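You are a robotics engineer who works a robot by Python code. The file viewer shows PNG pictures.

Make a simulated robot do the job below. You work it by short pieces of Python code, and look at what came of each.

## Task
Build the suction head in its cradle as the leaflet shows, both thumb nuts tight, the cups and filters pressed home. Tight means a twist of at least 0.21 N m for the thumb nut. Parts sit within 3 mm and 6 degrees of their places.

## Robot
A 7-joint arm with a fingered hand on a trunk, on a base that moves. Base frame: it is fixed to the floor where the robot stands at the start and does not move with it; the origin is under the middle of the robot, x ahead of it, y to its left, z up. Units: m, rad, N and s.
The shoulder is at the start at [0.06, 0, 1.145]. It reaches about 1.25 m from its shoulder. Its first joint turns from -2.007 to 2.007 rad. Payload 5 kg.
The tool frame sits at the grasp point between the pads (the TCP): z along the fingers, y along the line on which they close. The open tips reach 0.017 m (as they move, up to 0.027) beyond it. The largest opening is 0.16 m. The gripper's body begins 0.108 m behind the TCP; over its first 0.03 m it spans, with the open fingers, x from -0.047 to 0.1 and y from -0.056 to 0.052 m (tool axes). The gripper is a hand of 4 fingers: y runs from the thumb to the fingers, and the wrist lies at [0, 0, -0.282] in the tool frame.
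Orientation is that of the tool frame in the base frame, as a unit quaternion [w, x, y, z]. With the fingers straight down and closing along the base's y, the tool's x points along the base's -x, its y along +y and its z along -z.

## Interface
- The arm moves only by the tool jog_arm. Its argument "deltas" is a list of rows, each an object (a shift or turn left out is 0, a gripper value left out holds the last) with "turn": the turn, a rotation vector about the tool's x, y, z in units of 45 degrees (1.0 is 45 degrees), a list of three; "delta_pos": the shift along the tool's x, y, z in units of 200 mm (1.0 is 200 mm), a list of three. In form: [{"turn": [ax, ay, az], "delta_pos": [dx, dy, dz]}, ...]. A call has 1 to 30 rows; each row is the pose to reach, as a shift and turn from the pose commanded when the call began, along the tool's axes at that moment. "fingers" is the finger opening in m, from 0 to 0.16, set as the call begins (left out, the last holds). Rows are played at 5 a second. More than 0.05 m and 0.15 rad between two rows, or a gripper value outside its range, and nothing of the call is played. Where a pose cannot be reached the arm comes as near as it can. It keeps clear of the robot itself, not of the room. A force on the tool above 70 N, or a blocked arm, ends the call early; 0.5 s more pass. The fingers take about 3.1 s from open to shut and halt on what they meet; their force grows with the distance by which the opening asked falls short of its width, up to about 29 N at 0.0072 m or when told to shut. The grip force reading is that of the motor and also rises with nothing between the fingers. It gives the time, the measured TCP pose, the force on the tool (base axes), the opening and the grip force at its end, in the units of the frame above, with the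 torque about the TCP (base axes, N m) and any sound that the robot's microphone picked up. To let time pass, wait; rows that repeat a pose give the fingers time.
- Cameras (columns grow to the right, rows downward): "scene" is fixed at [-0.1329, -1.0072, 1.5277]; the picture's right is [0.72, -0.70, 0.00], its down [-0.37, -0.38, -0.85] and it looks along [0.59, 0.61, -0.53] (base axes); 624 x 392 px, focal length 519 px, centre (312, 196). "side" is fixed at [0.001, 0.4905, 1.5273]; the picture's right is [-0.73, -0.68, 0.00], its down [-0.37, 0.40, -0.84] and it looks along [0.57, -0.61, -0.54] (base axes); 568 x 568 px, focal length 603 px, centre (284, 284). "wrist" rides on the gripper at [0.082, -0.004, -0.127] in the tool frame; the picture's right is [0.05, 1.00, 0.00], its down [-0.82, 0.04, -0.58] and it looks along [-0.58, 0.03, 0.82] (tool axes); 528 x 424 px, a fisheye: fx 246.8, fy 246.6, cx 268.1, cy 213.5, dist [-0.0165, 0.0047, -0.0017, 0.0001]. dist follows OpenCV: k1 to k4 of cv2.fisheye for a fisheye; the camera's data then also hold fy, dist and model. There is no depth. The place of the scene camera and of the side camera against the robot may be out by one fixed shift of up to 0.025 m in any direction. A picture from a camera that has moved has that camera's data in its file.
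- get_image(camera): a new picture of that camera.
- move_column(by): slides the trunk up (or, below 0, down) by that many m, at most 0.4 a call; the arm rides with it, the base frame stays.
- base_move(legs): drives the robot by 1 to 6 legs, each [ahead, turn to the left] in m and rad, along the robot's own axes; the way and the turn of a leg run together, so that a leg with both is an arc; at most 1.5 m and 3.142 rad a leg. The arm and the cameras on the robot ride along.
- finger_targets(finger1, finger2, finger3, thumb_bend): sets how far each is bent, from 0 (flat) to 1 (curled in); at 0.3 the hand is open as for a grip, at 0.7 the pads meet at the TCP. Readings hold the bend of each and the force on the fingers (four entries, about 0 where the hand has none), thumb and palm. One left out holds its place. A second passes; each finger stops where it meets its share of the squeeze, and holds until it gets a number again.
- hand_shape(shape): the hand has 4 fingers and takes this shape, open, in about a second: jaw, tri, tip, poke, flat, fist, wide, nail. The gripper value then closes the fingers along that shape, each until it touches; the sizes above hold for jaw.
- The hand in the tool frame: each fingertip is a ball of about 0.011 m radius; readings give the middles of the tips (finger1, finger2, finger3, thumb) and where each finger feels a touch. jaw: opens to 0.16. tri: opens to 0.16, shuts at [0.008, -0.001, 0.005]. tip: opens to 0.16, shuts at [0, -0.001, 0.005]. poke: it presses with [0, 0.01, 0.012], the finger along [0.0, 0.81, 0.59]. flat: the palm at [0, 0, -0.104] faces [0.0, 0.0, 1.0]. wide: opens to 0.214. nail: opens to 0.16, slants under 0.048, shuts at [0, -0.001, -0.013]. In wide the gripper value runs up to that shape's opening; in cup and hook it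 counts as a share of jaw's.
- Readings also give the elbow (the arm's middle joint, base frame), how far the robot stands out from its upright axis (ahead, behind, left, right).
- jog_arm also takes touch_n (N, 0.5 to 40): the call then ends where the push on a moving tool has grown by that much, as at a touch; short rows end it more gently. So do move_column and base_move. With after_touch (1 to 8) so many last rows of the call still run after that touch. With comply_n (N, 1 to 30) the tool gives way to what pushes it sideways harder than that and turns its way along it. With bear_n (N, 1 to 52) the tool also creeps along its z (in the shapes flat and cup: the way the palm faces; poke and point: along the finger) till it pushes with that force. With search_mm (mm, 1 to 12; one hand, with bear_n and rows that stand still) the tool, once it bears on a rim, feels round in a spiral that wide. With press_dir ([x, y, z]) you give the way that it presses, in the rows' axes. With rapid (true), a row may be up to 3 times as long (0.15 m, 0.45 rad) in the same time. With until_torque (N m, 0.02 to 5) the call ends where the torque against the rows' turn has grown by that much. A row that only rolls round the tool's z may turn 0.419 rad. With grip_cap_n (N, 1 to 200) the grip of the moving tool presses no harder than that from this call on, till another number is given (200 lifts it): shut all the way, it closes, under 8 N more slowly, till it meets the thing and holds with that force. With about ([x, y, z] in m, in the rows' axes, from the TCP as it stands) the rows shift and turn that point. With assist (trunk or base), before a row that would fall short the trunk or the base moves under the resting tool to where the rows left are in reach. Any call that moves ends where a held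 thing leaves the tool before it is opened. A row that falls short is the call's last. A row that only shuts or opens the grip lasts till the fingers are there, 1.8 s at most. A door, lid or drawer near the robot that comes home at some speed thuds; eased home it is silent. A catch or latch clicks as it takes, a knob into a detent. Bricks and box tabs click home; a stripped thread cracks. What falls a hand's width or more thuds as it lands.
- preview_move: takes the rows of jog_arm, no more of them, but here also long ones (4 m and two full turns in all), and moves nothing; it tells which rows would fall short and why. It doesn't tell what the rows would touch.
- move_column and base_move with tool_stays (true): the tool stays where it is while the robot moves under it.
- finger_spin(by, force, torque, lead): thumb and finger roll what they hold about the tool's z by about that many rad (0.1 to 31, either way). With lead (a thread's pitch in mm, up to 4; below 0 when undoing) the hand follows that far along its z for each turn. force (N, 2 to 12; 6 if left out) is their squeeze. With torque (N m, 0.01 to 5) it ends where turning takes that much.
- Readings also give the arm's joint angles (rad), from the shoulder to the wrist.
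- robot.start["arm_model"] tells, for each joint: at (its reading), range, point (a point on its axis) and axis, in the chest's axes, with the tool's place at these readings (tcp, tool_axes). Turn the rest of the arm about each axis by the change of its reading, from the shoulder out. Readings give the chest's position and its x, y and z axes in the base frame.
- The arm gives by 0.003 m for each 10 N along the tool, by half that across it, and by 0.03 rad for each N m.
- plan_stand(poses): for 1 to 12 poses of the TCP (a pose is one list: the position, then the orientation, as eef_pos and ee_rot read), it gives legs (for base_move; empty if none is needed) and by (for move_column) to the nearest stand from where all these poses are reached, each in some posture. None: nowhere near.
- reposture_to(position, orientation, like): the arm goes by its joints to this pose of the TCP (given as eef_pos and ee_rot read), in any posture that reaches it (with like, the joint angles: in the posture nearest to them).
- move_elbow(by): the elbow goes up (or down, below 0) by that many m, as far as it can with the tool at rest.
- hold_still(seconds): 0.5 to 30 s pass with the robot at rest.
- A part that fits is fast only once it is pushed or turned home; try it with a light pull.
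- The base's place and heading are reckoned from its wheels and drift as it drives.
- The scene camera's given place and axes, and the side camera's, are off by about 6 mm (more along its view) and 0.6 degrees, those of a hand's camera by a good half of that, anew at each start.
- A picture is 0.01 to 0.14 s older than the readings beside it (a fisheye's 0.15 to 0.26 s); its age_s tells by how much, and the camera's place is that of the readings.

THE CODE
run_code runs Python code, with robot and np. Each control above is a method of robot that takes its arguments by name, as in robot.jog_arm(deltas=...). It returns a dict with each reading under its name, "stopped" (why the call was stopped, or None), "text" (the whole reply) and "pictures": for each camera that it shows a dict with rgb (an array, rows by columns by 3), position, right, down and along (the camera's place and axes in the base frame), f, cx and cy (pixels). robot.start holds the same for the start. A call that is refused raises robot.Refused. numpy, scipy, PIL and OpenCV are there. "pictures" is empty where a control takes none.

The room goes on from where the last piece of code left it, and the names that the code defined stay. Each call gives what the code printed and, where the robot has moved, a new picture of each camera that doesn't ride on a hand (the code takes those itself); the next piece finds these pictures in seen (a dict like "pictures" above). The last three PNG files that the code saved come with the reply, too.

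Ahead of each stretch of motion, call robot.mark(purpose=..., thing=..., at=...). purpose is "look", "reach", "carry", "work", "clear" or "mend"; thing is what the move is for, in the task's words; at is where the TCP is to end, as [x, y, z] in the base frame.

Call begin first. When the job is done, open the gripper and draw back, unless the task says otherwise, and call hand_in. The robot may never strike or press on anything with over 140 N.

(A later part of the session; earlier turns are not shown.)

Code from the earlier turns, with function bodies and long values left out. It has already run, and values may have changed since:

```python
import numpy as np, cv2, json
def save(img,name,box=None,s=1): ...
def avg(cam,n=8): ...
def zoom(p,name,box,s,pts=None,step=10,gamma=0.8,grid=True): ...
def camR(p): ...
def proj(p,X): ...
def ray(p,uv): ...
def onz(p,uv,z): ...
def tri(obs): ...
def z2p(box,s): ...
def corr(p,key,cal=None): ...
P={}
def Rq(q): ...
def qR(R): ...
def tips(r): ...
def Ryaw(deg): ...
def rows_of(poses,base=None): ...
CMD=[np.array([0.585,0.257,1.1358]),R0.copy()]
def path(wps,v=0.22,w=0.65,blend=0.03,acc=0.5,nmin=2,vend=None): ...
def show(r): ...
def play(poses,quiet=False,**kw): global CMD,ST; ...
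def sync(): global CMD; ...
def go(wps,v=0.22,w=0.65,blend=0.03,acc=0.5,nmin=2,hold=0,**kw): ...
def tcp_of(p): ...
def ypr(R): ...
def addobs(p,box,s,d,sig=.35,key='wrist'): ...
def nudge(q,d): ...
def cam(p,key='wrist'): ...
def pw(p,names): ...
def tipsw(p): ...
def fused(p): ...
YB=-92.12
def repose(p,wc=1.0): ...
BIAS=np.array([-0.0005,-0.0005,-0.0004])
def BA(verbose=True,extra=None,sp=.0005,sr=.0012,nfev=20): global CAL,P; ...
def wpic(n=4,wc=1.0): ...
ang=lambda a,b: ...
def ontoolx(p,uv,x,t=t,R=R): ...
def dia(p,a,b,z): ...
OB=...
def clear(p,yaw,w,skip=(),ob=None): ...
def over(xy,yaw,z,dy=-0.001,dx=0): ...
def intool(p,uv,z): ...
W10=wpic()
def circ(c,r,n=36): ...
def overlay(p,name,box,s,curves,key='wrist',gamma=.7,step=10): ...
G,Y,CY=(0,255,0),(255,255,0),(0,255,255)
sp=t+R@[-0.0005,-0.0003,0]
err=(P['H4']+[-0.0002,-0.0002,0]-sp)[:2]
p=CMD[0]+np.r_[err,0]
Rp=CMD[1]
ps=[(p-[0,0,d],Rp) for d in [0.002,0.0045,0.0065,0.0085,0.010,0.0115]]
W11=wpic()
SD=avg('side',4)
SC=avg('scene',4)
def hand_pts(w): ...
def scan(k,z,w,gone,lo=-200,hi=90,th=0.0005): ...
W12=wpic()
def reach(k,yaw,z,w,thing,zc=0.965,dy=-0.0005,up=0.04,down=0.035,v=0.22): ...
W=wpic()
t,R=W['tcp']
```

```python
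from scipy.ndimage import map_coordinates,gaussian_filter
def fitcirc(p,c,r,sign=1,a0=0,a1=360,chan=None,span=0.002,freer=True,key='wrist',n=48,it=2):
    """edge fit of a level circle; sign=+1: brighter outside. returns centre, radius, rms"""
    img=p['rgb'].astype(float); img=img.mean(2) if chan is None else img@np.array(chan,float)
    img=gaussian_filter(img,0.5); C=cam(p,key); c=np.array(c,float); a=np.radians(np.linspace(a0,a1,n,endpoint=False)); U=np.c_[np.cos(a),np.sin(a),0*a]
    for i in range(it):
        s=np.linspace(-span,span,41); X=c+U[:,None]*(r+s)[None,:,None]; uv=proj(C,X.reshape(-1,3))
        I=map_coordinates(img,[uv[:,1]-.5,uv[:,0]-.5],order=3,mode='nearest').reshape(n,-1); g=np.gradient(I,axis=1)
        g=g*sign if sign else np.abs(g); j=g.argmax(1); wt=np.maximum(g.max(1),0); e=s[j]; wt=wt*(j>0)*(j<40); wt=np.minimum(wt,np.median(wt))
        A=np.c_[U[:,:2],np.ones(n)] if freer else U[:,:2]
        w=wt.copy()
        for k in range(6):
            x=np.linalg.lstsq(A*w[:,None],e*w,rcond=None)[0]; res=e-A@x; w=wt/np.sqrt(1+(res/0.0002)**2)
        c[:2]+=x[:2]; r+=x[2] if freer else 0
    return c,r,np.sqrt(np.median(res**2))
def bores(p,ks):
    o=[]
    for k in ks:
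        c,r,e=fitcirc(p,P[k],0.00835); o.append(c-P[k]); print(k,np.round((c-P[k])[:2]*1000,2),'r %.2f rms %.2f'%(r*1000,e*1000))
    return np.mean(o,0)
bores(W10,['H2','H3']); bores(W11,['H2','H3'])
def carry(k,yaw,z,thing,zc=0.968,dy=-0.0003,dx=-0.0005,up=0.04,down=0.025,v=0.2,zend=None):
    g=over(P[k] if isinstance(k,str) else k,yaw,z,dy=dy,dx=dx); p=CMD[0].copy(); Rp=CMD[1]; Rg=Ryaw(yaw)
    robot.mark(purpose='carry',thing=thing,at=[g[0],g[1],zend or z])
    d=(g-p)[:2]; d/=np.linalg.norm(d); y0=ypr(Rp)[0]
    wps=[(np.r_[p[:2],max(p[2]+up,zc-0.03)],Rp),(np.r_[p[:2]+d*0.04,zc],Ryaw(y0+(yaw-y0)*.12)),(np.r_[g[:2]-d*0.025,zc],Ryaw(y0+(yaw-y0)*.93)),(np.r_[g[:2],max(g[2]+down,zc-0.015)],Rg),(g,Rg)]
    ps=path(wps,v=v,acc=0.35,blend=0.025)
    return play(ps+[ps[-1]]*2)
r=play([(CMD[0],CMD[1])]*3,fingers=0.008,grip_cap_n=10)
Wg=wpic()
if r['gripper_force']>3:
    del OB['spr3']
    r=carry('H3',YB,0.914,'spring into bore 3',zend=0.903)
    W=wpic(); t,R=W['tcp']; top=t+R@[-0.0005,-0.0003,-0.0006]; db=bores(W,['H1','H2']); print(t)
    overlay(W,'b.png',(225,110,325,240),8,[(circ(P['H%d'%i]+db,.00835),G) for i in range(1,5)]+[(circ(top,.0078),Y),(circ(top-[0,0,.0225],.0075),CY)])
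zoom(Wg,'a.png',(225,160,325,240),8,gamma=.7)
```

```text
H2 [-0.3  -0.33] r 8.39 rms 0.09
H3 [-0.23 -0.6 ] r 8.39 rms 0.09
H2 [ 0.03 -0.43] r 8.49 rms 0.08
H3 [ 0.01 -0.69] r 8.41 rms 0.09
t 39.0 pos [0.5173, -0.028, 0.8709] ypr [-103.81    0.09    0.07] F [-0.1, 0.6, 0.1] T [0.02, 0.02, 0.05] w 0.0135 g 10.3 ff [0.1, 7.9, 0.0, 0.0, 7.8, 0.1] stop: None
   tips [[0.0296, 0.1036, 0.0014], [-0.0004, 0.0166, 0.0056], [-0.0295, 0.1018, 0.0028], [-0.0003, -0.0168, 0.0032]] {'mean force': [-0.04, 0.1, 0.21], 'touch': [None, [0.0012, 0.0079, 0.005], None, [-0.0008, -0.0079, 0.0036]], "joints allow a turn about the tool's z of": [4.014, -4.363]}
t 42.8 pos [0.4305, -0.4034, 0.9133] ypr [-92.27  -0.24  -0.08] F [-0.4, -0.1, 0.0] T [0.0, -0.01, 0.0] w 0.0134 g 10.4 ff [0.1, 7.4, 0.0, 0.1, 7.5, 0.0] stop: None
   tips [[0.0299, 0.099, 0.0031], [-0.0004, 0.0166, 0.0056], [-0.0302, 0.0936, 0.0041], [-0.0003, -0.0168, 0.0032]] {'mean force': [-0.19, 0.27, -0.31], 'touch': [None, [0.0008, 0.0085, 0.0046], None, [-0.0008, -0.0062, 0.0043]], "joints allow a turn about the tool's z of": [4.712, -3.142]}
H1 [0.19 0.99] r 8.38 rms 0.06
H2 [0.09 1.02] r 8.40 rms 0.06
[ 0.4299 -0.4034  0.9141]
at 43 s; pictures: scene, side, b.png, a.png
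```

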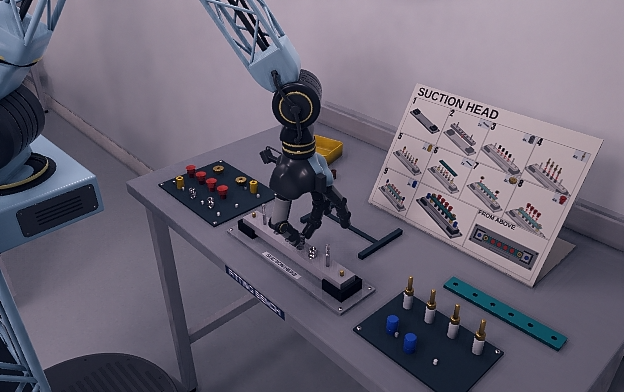

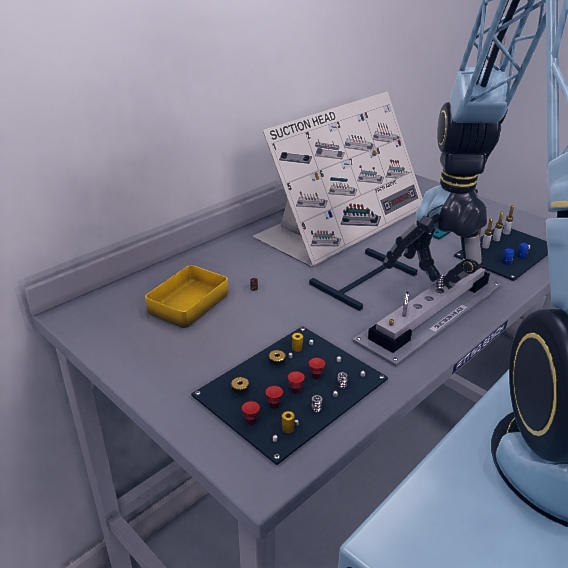

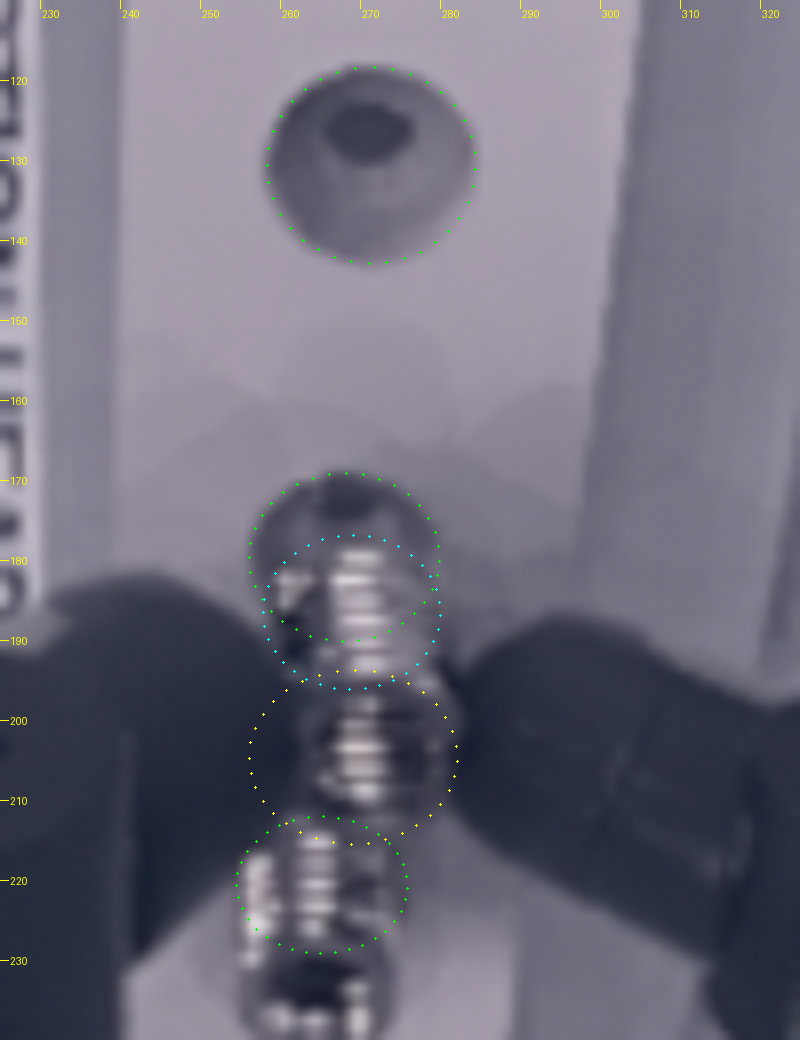

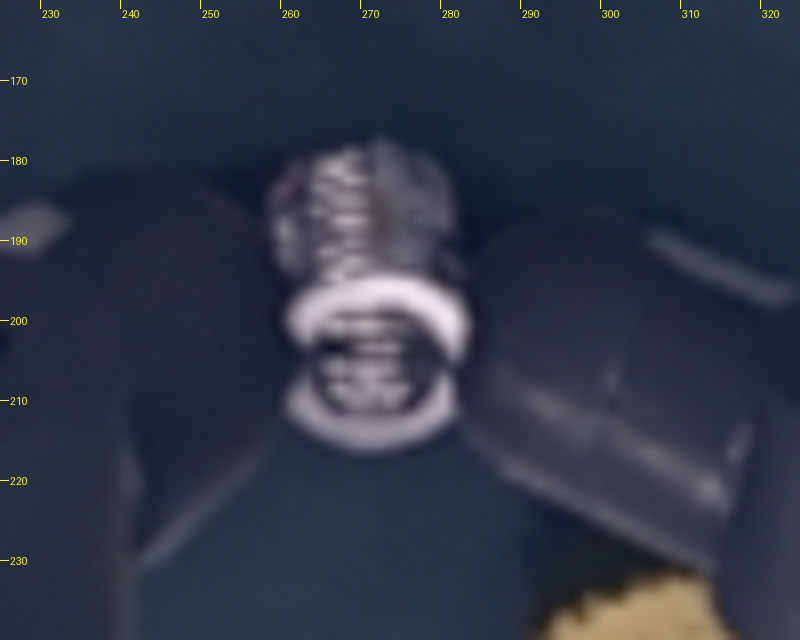

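```python
def insert(target,held,W,zend,touch=2.5,steps=(0.2,0.45,0.65,0.85,1.0),hold=2,**kw):
    t,R=W['tcp']; err=(np.array(target)-(t+R@np.array(held)))[:2]; dz=t[2]-zend; print('corr mm',np.round(err*1000,2),'dz',round(dz,4))
    p=CMD[0]+np.r_[err,0]; Rp=CMD[1]
    ps=[(p-[0,0,dz*f],Rp) for f in steps]
    return play(ps+[ps[-1]]*hold,touch_n=touch,**kw)
r=insert(P['H3']+db,[-0.0005,0.0009,0],W,0.9027)
W=wpic(); t,R=W['tcp']; print(t); db=bores(W,['H1','H2'])
overlay(W,'a.png',(225,140,325,240),8,[(circ(P['H%d'%i]+db,.00835),G) for i in range(1,5)])
```

```text
corr mm [-1.84  1.15] dz 0.0114
t 44.5 pos [0.4278, -0.4017, 0.9046] ypr [-92.27  -0.24  -0.08] F [1.3, -1.4, 1.3] T [0.0, -0.01, 0.0] w 0.0136 g 10.3 ff [0.1, 8.5, 0.0, 0.0, 8.0, 0.0] stop: stopped in row 6: the force on the tool changed by as much as was asked; the commanded pose now lies on the row's line, as far along as the tool got
   tips [[0.0299, 0.099, 0.0031], [-0.0004, 0.0166, 0.0056], [-0.0302, 0.0936, 0.0041], [-0.0003, -0.0168, 0.0032]] {'touch': [None, [0.0013, 0.0087, 0.004], None, [-0.0008, -0.0071, 0.0044]], "joints allow a turn about the tool's z of": [4.712, -3.142], 'stopped in row 6': "the force on the tool changed by as much as was asked; the commanded pose now lies on the row's line, as far along as the tool got"}
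[ 0.4276 -0.4017  0.9047]
H1 [0.58 0.02] r 8.40 rms 0.02
H2 [ 0.4 -0.2] r 8.43 rms 0.08
at 45 s; pictures: scene, side, a.png
```

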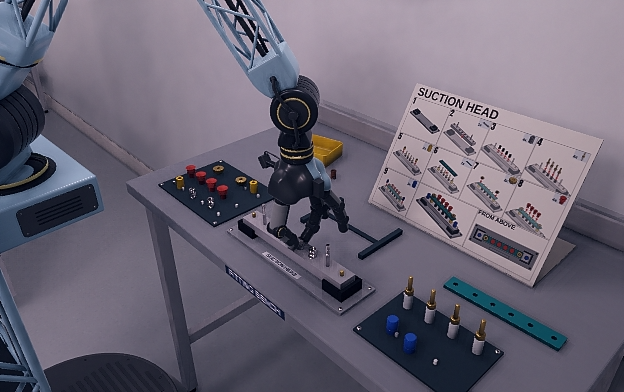

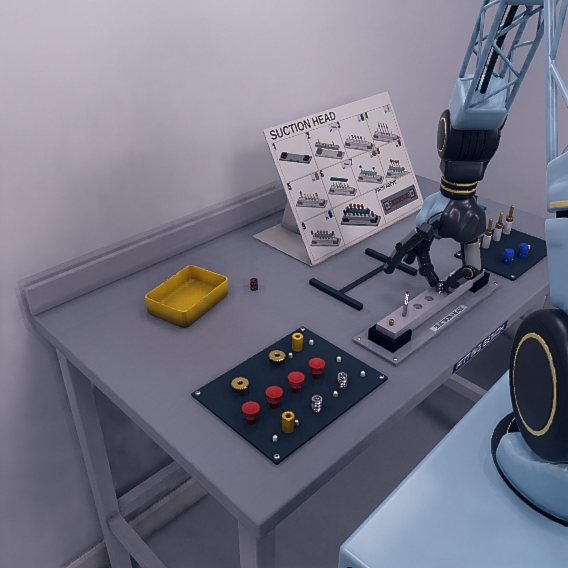

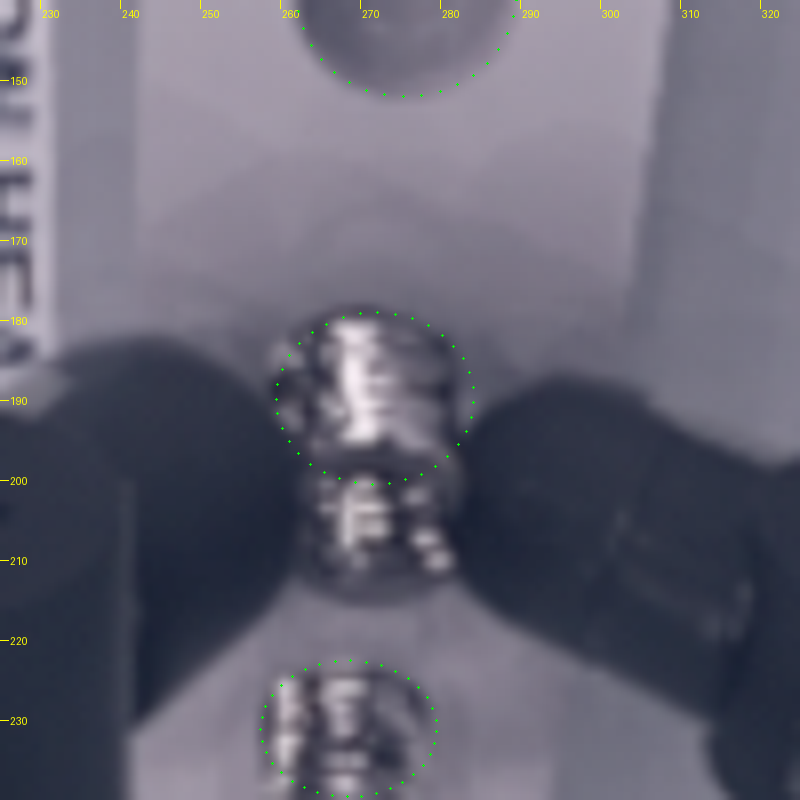

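```python
CMD[1]=Ryaw(YB)
p=CMD[0]+[0.0005,-0.0013,0]
r=play([(p,CMD[1]),(p-[0,0,0.001],CMD[1])]+[(p-[0,0,0.002],CMD[1])]*3,touch_n=4)
W=wpic(); t,R=W['tcp']; print(t); db=bores(W,['H1','H2'])
overlay(W,'a.png',(225,140,325,240),8,[(circ(P['H%d'%i]+db,.00835),G) for i in range(1,5)])
```

```text
t 45.7 pos [0.4279, -0.4036, 0.9023] ypr [-92.27  -0.24  -0.08] F [-1.1, -0.3, -0.8] T [0.0, 0.02, -0.02] w 0.0135 g 9.4 ff [0.0, 8.2, 0.0, 0.1, 8.0, 0.0] stop: None
   tips [[0.0299, 0.099, 0.0031], [-0.0004, 0.0166, 0.0056], [-0.0302, 0.0936, 0.0041], [-0.0003, -0.0168, 0.0032]] {'mean force': [-0.25, 0.31, -0.09], 'touch': [None, [0.0007, 0.0073, 0.0057], None, [-0.0014, -0.0072, 0.0038]], "joints allow a turn about the tool's z of": [4.712, -3.142]}
[ 0.4273 -0.4031  0.9026]
H1 [-0.44 -0.36] r 8.39 rms 0.03
H2 [-0.58 -0.5 ] r 8.42 rms 0.08
at 46 s; pictures: scene, side, a.png
```

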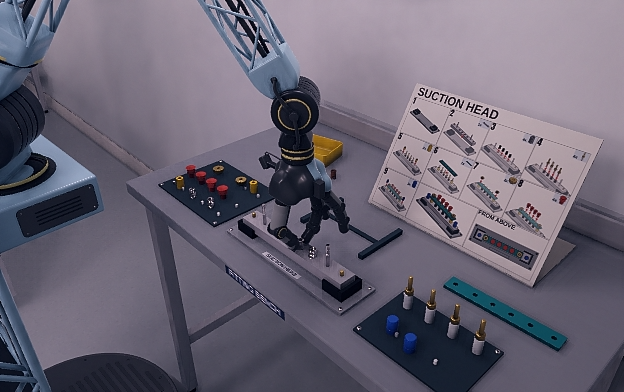

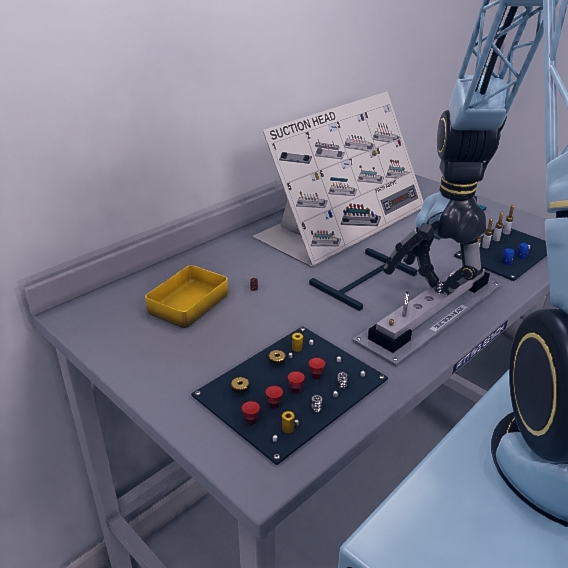

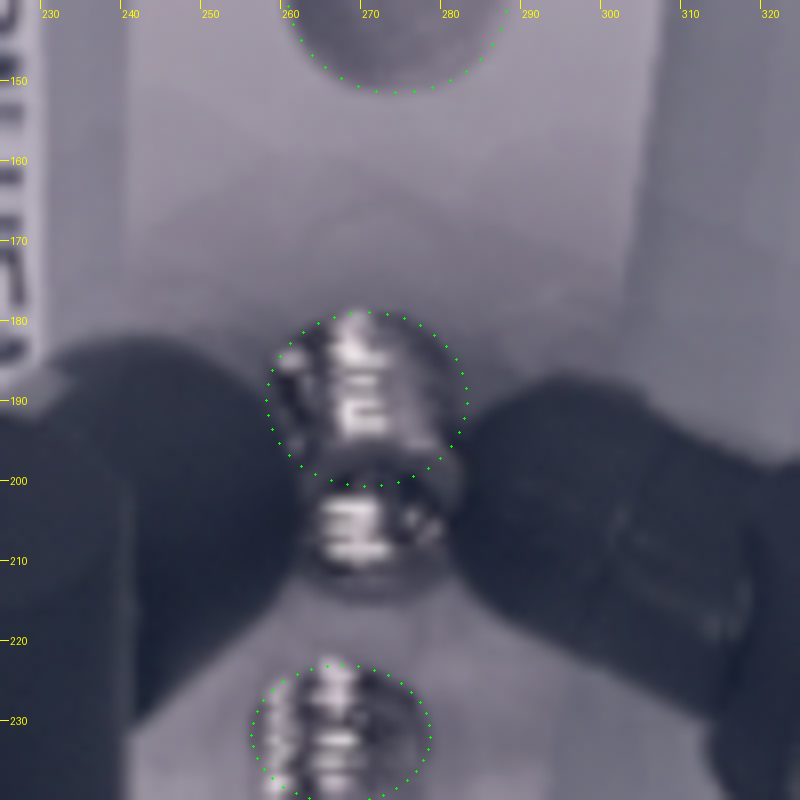

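```python
def release(w,thing,n=2):
    robot.mark(purpose='clear',thing=thing,at=(CMD[0]+[0,0,0.06]).tolist())
    return play([(CMD[0],CMD[1])]*n,fingers=w,quiet=True)
release(0.025,'spring')
Wr=wpic(); zoom(Wr,'b.png',(225,160,325,260),6,gamma=.7)
r=reach('spr1',-139,0.8703,0.025,'spring')
W=wpic(); t,R=W['tcp']; print('offset in tool',R.T@(P['spr1']-t))
overlay(W,'a.png',(170,110,370,270),6,[(circ(P['spr1'],.0075),G)])
```

```text
t 50.9 pos [0.4175, -0.0345, 0.8687] ypr [-138.89   -0.36   -0.01] F [0.2, 0.4, -0.6] T [0.03, 0.0, -0.02] w 0.0244 g 0.1 ff [0.1, 0.0, 0.0, 0.1, 0.0, 0.0] stop: None
   tips [[0.03, 0.1239, -0.0134], [0.0001, 0.0238, 0.0054], [-0.0295, 0.1237, -0.0155], [-0.0004, -0.0235, 0.0046]] {'mean force': [0.09, 0.45, 0.23], "joints allow a turn about the tool's z of": [3.491, -5.061]}
offset in tool [ 0.      0.0004 -0.001 ]
at 51 s; pictures: scene, side, b.png, a.png
```

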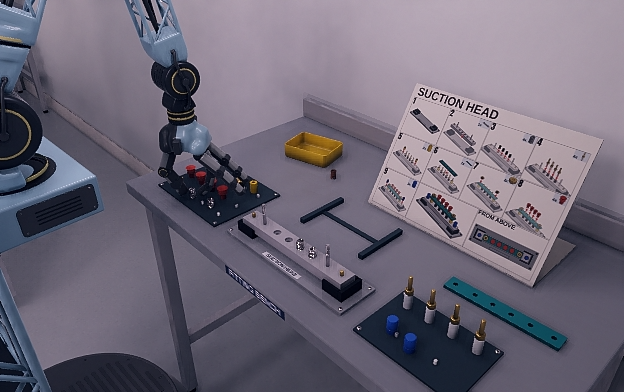

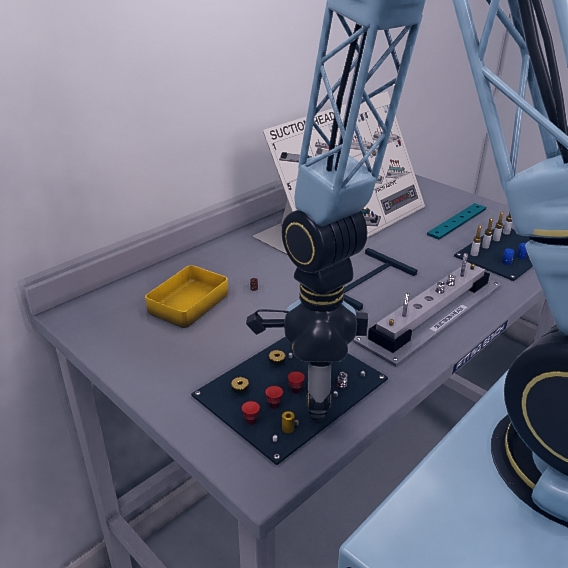

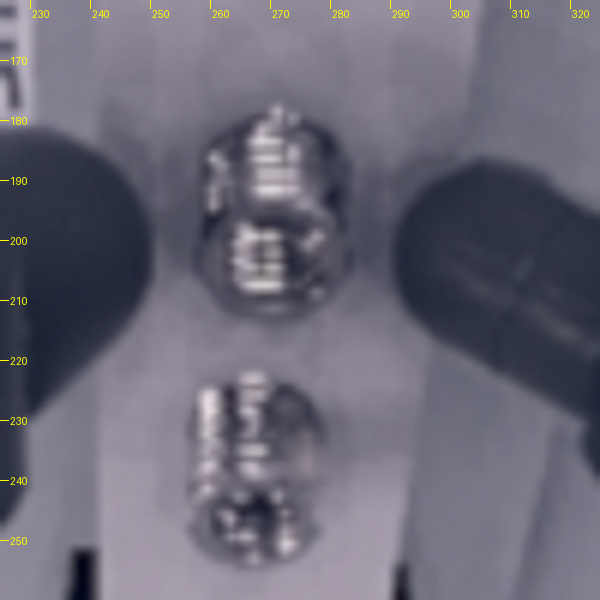

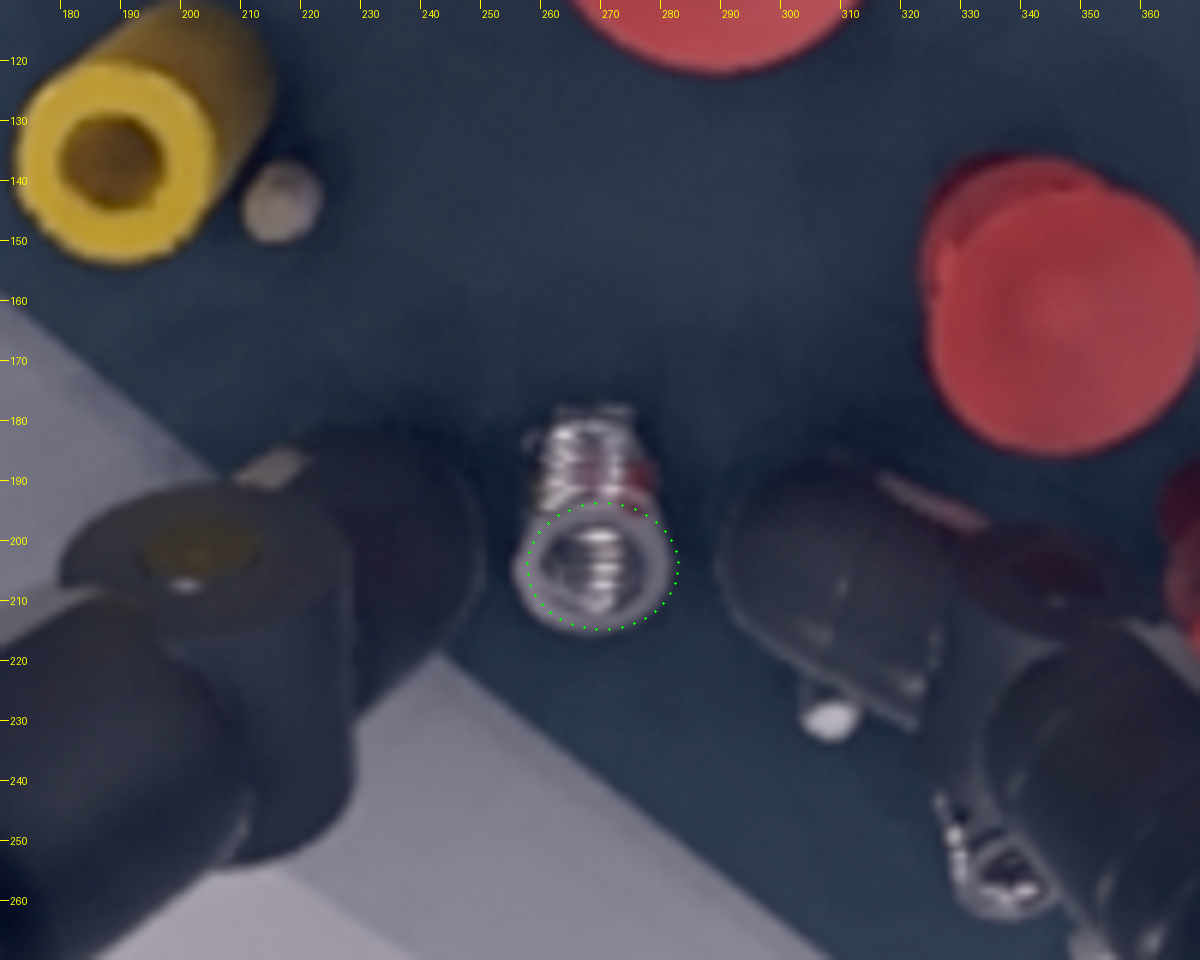

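```python
def carry(k,yaw,z,thing,zc=0.968,dy=0.0,dx=-0.0005,up=0.04,down=0.025,v=0.2,zend=None,hold=3):
    g=over(P[k] if isinstance(k,str) else k,yaw,z,dy=dy,dx=dx); p=CMD[0].copy(); Rp=CMD[1]; Rg=Ryaw(yaw)
    robot.mark(purpose='carry',thing=thing,at=[g[0],g[1],zend or z])
    d=(g-p)[:2]; d/=np.linalg.norm(d); y0=ypr(Rp)[0]
    wps=[(np.r_[p[:2],max(p[2]+up,zc-0.03)],Rp),(np.r_[p[:2]+d*0.04,zc],Ryaw(y0+(yaw-y0)*.12)),(np.r_[g[:2]-d*0.02,zc],Ryaw(y0+(yaw-y0)*.95)),(np.r_[g[:2],max(g[2]+down,zc-0.015)],Rg),(g,Rg)]
    ps=path(wps,v=v,acc=0.35,blend=0.025)
    return play(ps+[ps[-1]]*hold)
r=play([(CMD[0],CMD[1])]*3,fingers=0.0,grip_cap_n=10)
Wg=wpic()
if r['gripper_force']>3:
    del OB['spr1']
    r=carry('H2',YB,0.914,'spring into bore 2',zend=0.903)
    W=wpic(); t,R=W['tcp']; top=t+R@[-0.0005,-0.0003,-0.0006]; db=bores(W,['H1']); print(t,CMD[0])
    overlay(W,'b.png',(225,110,325,240),8,[(circ(P['H%d'%i]+db,.00835),G) for i in range(1,5)]+[(circ(top,.0078),Y),(circ(top-[0,0,.0225],.0075),CY)])
zoom(Wg,'a.png',(225,160,325,240),8,gamma=.7)
```

```text
t 52.9 pos [0.4178, -0.0345, 0.8687] ypr [-138.89   -0.19    0.17] F [-0.5, 0.4, 0.3] T [0.0, 0.01, -0.01] w 0.0102 g 10.3 ff [0.1, 8.7, 0.0, 0.0, 8.7, 0.1] stop: None
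   tips [[0.0305, 0.1014, 0.0024], [-0.0003, 0.0142, 0.0061], [-0.031, 0.1009, 0.0019], [-0.0001, -0.0183, 0.0033]] {'mean force': [-0.06, 0.13, 0.12], 'touch': [None, [-0.0001, 0.0069, 0.0062], None, [0.0, -0.0084, 0.0039]], "joints allow a turn about the tool's z of": [3.491, -5.061]}
t 56.6 pos [0.43, -0.3673, 0.9142] ypr [-92.27  -0.41  -0.07] F [-0.5, -0.1, 0.2] T [-0.01, 0.02, -0.02] w 0.0102 g 9.9 ff [0.0, 8.5, 0.1, 0.0, 8.5, 0.1] stop: None
   tips [[0.0296, 0.0935, 0.0047], [-0.0003, 0.0142, 0.0061], [-0.0297, 0.0944, 0.0045], [-0.0001, -0.0183, 0.0033]] {'mean force': [0.13, 0.23, -0.48], 'touch': [None, [-0.0008, 0.0073, 0.0068], None, [-0.0003, -0.0083, 0.0039]], "joints allow a turn about the tool's z of": [4.712, -3.316]}
H1 [ 0.52 -0.01] r 8.37 rms 0.01
[ 0.4298 -0.3672  0.9147] [ 0.4307 -0.3669  0.9144]
at 57 s; pictures: scene, side, b.png, a.png
```

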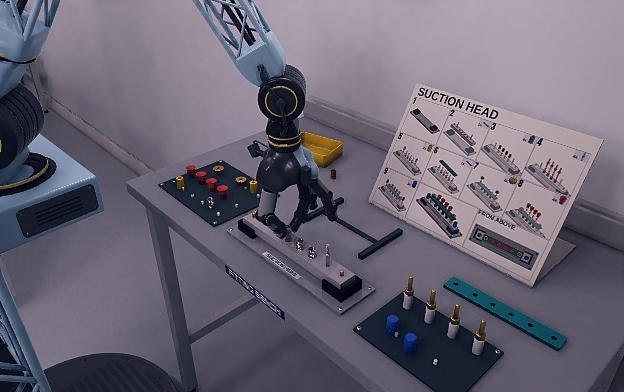

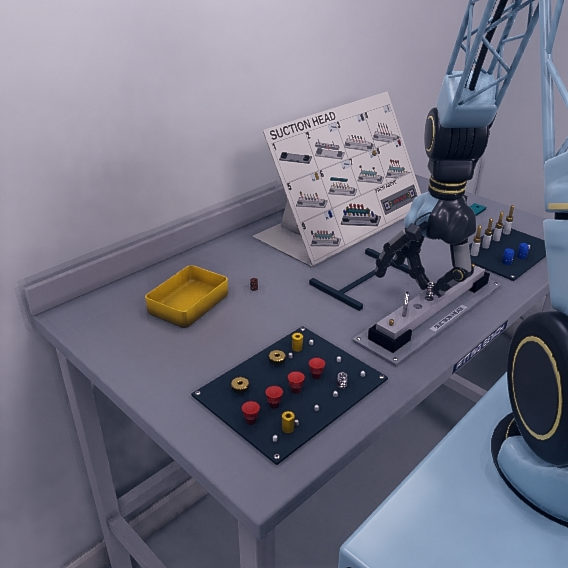

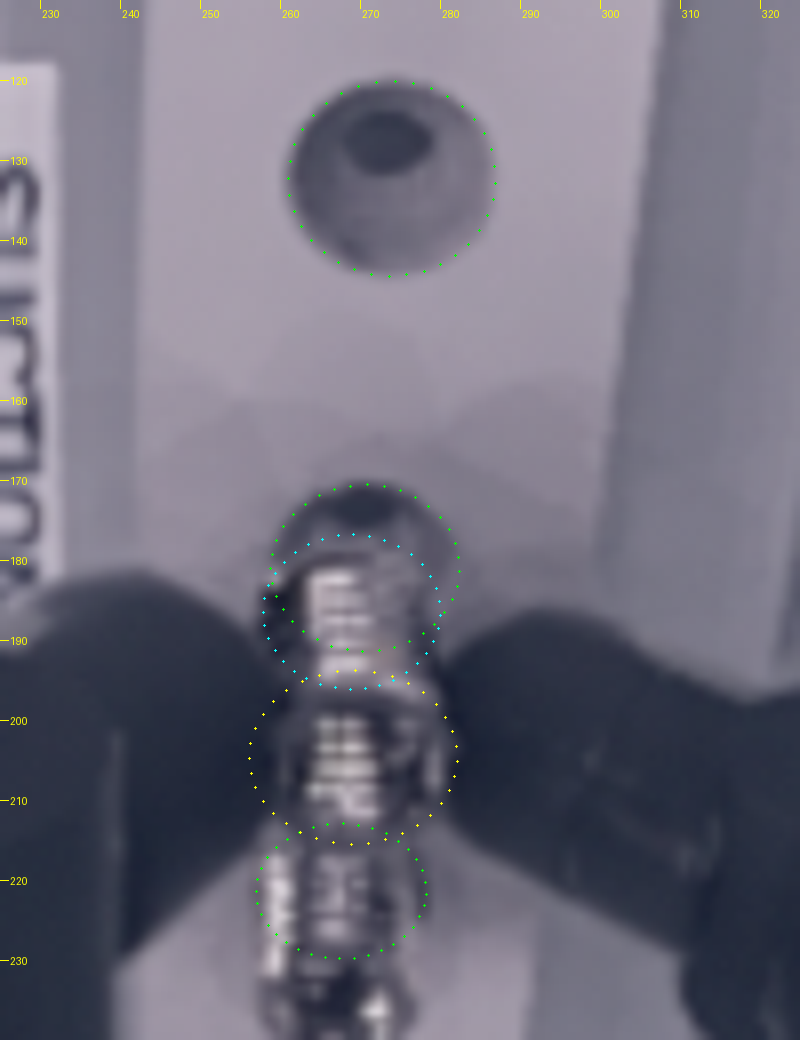

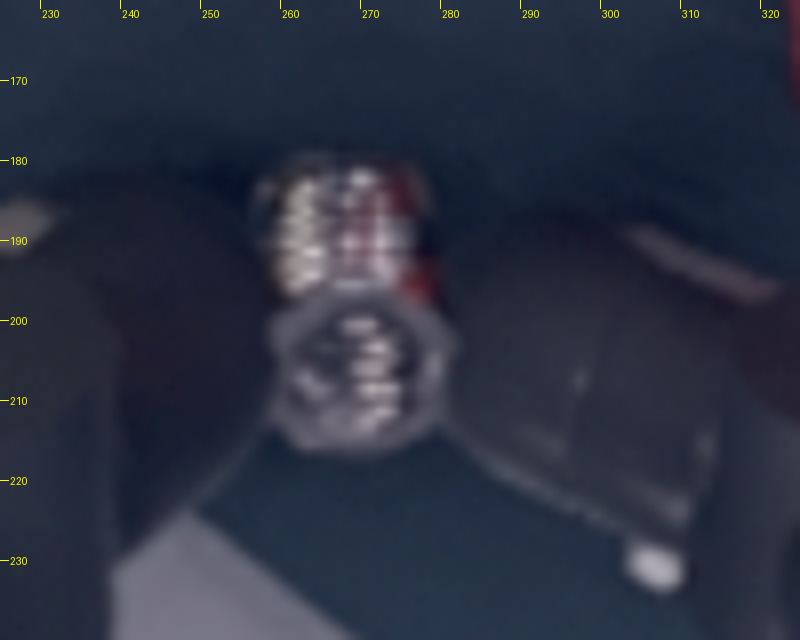

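```python
r=insert(P['H2']+db,[-0.0007,-0.0008,0],W,0.9025,touch=3)
W=wpic(); t,R=W['tcp']; print(t); db=bores(W,['H1'])
overlay(W,'a.png',(225,140,325,240),8,[(circ(P['H%d'%i]+db,.00835),G) for i in range(1,5)])
```

```text
corr mm [ 1.73 -0.09] dz 0.0122
t 58.2 pos [0.4322, -0.3676, 0.9019] ypr [-92.27  -0.41  -0.07] F [-0.1, 0.3, 0.2] T [-0.01, 0.02, 0.02] w 0.0102 g 9.8 ff [0.0, 8.5, 0.0, 0.0, 8.6, 0.1] stop: None
   tips [[0.0296, 0.0935, 0.0047], [-0.0003, 0.0142, 0.0061], [-0.0297, 0.0944, 0.0045], [-0.0001, -0.0183, 0.0033]] {'mean force': [-0.17, 0.33, 0.09], 'touch': [None, [0.0, 0.0078, 0.0066], None, [-0.0001, -0.0083, 0.0041]], "joints allow a turn about the tool's z of": [4.712, -3.316]}
[ 0.4316 -0.3677  0.9019]
H1 [ 0.  -1.4] r 8.42 rms 0.07
at 58 s; pictures: scene, side, a.png
```

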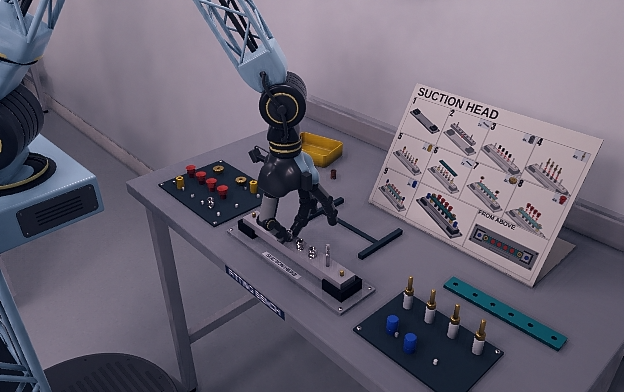

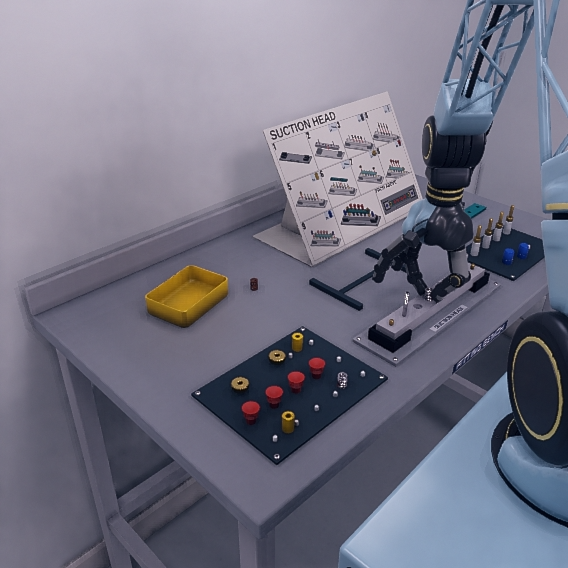

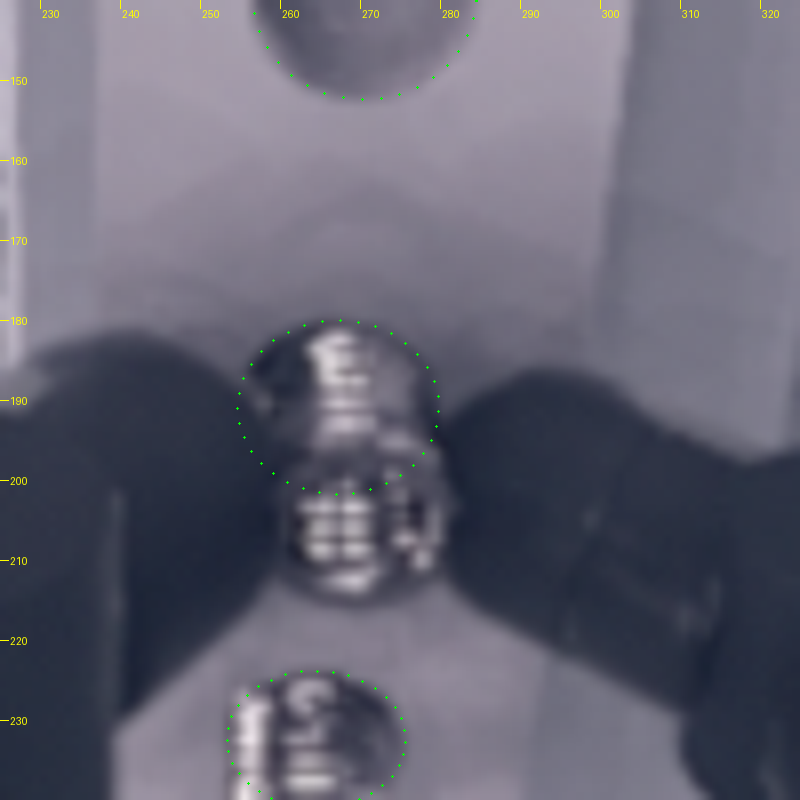

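```python
OB['pocketL']=(np.array([0.435,-0.256]),0.034,0.885)
OB['pocketLc']=(np.array([0.461,-0.232]),0.004,0.874)
def hand_pts(w):
    a=(w-0.028)/2
    ch=[[((0,0.024+a,0.0055),.011),((0,0.040+a*.95,-0.0165),.013),((0,0.054+a*.6,-0.055),.014)],
        [((0,-0.0266-a,0.004),.013),((0,-0.037-a*.95,-0.02),.0145),((0,-0.06-a*.6,-0.055),.017)]]
    for x in(.03,-.03): ch+=[[((x,0.123,-0.013),.011),((x,0.036,-0.109),.013)],[((x,0.123,-0.013),.011),((x,0.102,0.002),.011),((x,0.094,0.0047),.011),((x,0.085,-0.025),.012)]]
    o=[]
    for c in ch:
        for (p,r),(q,s) in zip(c[:-1],c[1:]):
            for t in np.linspace(0,1,10): o.append(np.r_[(1-t)*np.array(p)+t*np.array(q),(1-t)*r+t*s])
    return np.array(o)
best=max(range(-140,-120),key=lambda y:clear(over(P['spr2'],y,0.8705,dy=-0.0005)+BIAS,y,0.024,['spr2'])[0])
for y in range(-138,-122,2): print(y,clear(over(P['spr2'],y,0.8705,dy=-0.0005)+BIAS,y,0.024,['spr2']))
print(best)
release(0.025,'spring')
Wr=wpic(); zoom(Wr,'b.png',(225,160,325,280),6,gamma=.7)
r=reach('spr2',best,0.8708,0.025,'spring')
W=wpic(); t,R=W['tcp']; print('offset in tool',R.T@(P['spr2']-t))
overlay(W,'a.png',(170,110,370,270),6,[(circ(P['spr2'],.0075),G)])
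```

```text
-138 (np.float64(-0.0009791269126684515), 'peg4')
-136 (np.float64(-0.0004463118899858103), 'peg4')
-134 (np.float64(0.00011902935591844889), 'peg4')
-132 (np.float64(0.0007122204478865954), 'peg4')
-130 (np.float64(0.0013290707745588614), 'peg4')
-128 (np.float64(0.0018828301969724542), 'peg0')
-126 (np.float64(0.0010161627738950046), 'sp2')
-124 (np.float64(-0.0027082980222991743), 'sp2')
-127
t 62.8 pos [0.4232, -0.1023, 0.8706] ypr [-127.02   -0.1    -0.05] F [0.1, 0.2, 0.0] T [-0.01, -0.01, 0.01] w 0.0256 g 0.0 ff [0.0, 0.1, 0.0, 0.1, 0.0, 0.0] stop: None
   tips [[0.0297, 0.1248, -0.0148], [-0.0003, 0.0227, 0.0067], [-0.0308, 0.1259, -0.0146], [-0.0007, -0.0255, 0.0038]] {'mean force': [0.02, 0.45, -0.38], "joints allow a turn about the tool's z of": [3.84, -4.538]}
offset in tool [-0.      0.0007  0.0001]
at 63 s; pictures: scene, side, b.png, a.png
```

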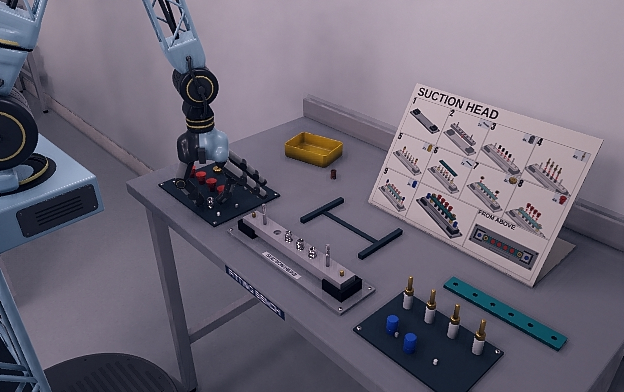

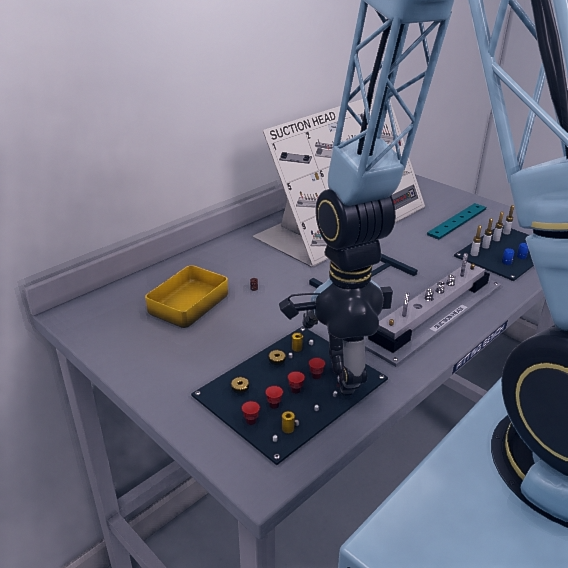

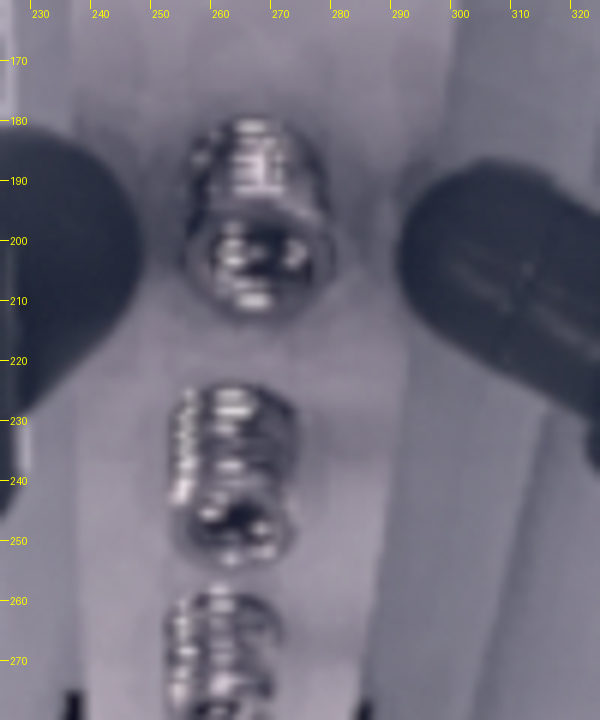

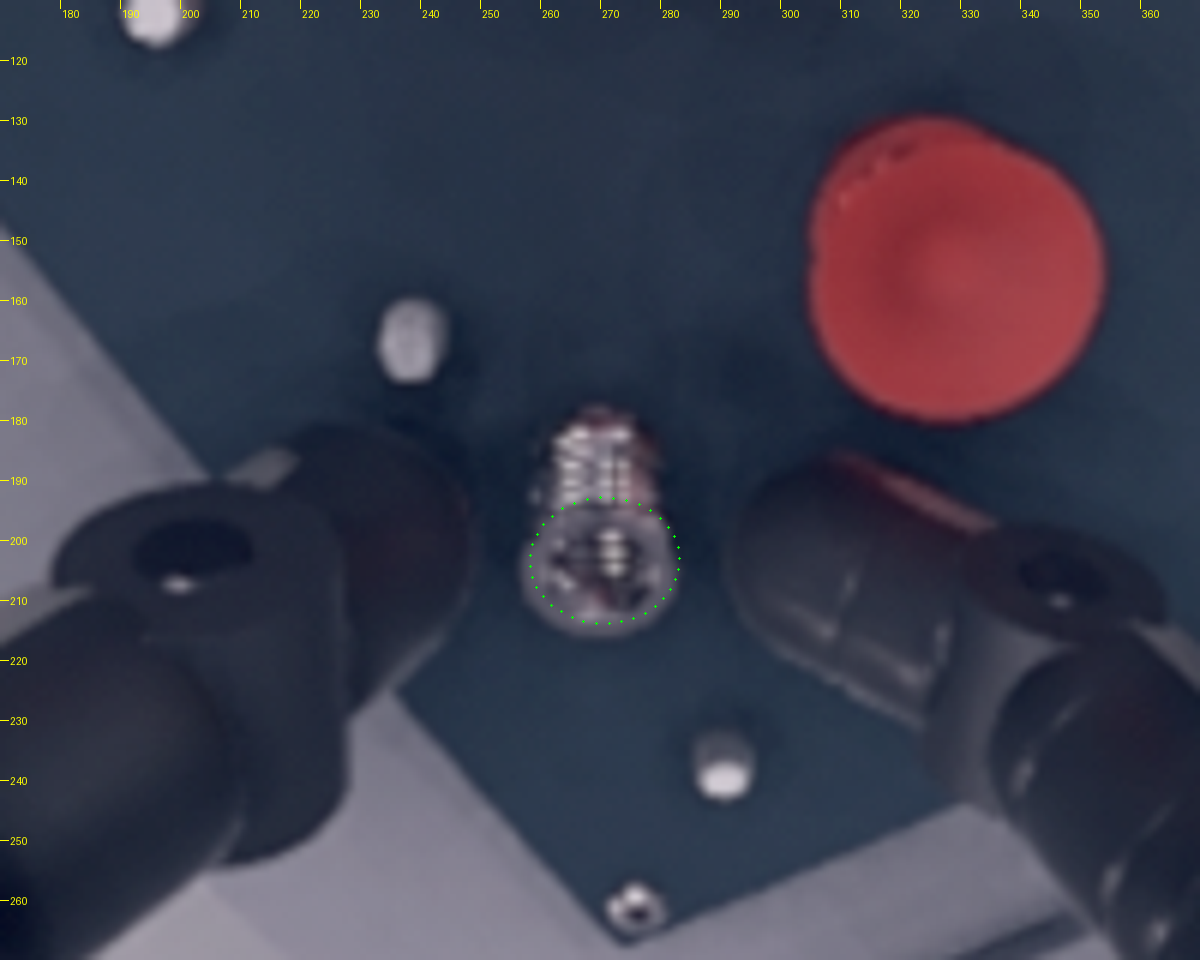

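```python
r=play([(CMD[0],CMD[1])]*3,fingers=0.0,grip_cap_n=10)
Wg=wpic()
if r['gripper_force']>3:
    del OB['spr2']
    r=carry('H1',YB,0.914,'spring into bore 1',zend=0.903)
    W=wpic(); t,R=W['tcp']; top=t+R@[-0.0005,-0.0003,-0.0006]; print(t,CMD[0])
    c,rr,e=fitcirc(W,P['H1'],0.0084,a0=10,a1=170,freer=False); db=c-P['H1']; print(db,e)
    overlay(W,'b.png',(225,30,325,240),6,[(circ(P['H%d'%i]+db,.00835),G) for i in range(1,5)]+[(circ(top,.0078),Y),(circ(top-[0,0,.0225],.0075),CY),(circ(P['SLt']+db,.004),G),(circ(P['NL']+db,.004),G)])
zoom(Wg,'a.png',(225,160,325,240),8,gamma=.7)
```

```text
t 64.8 pos [0.4234, -0.1023, 0.8705] ypr [-127.02    0.05   -0.1 ] F [1.1, 0.0, 0.3] T [-0.02, -0.04, -0.01] w 0.011 g 10.0 ff [0.0, 8.6, 0.0, 0.0, 8.6, 0.0] stop: None
   tips [[0.03, 0.1024, 0.0015], [0.0, 0.0138, 0.006], [-0.0297, 0.1073, -0.0008], [0.0006, -0.0177, 0.0043]] {'mean force': [0.02, -0.08, 0.2], 'touch': [None, [0.0002, 0.0062, 0.0068], None, [-0.0007, -0.0081, 0.0038]], "joints allow a turn about the tool's z of": [3.84, -4.538]}
t 67.9 pos [0.4312, -0.3331, 0.9138] ypr [-92.27  -0.09  -0.24] F [-0.7, -0.1, 0.0] T [0.0, 0.02, -0.03] w 0.011 g 10.0 ff [0.1, 8.6, 0.1, 0.0, 8.6, 0.0] stop: None
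   tips [[0.0304, 0.0938, 0.0049], [0.0, 0.0138, 0.006], [-0.03, 0.0955, 0.0048], [0.0006, -0.0177, 0.0043]] {'mean force': [0.21, -0.08, -0.27], 'touch': [None, [-0.0002, 0.006, 0.0059], None, [-0.0002, -0.0081, 0.004]], "joints allow a turn about the tool's z of": [4.712, -3.316]}
[ 0.431  -0.332   0.9138] [ 0.432  -0.331   0.9144]
[0.     0.0001 0.    ] 8.577718015558475e-05
at 68 s; pictures: scene, side, b.png, a.png
```

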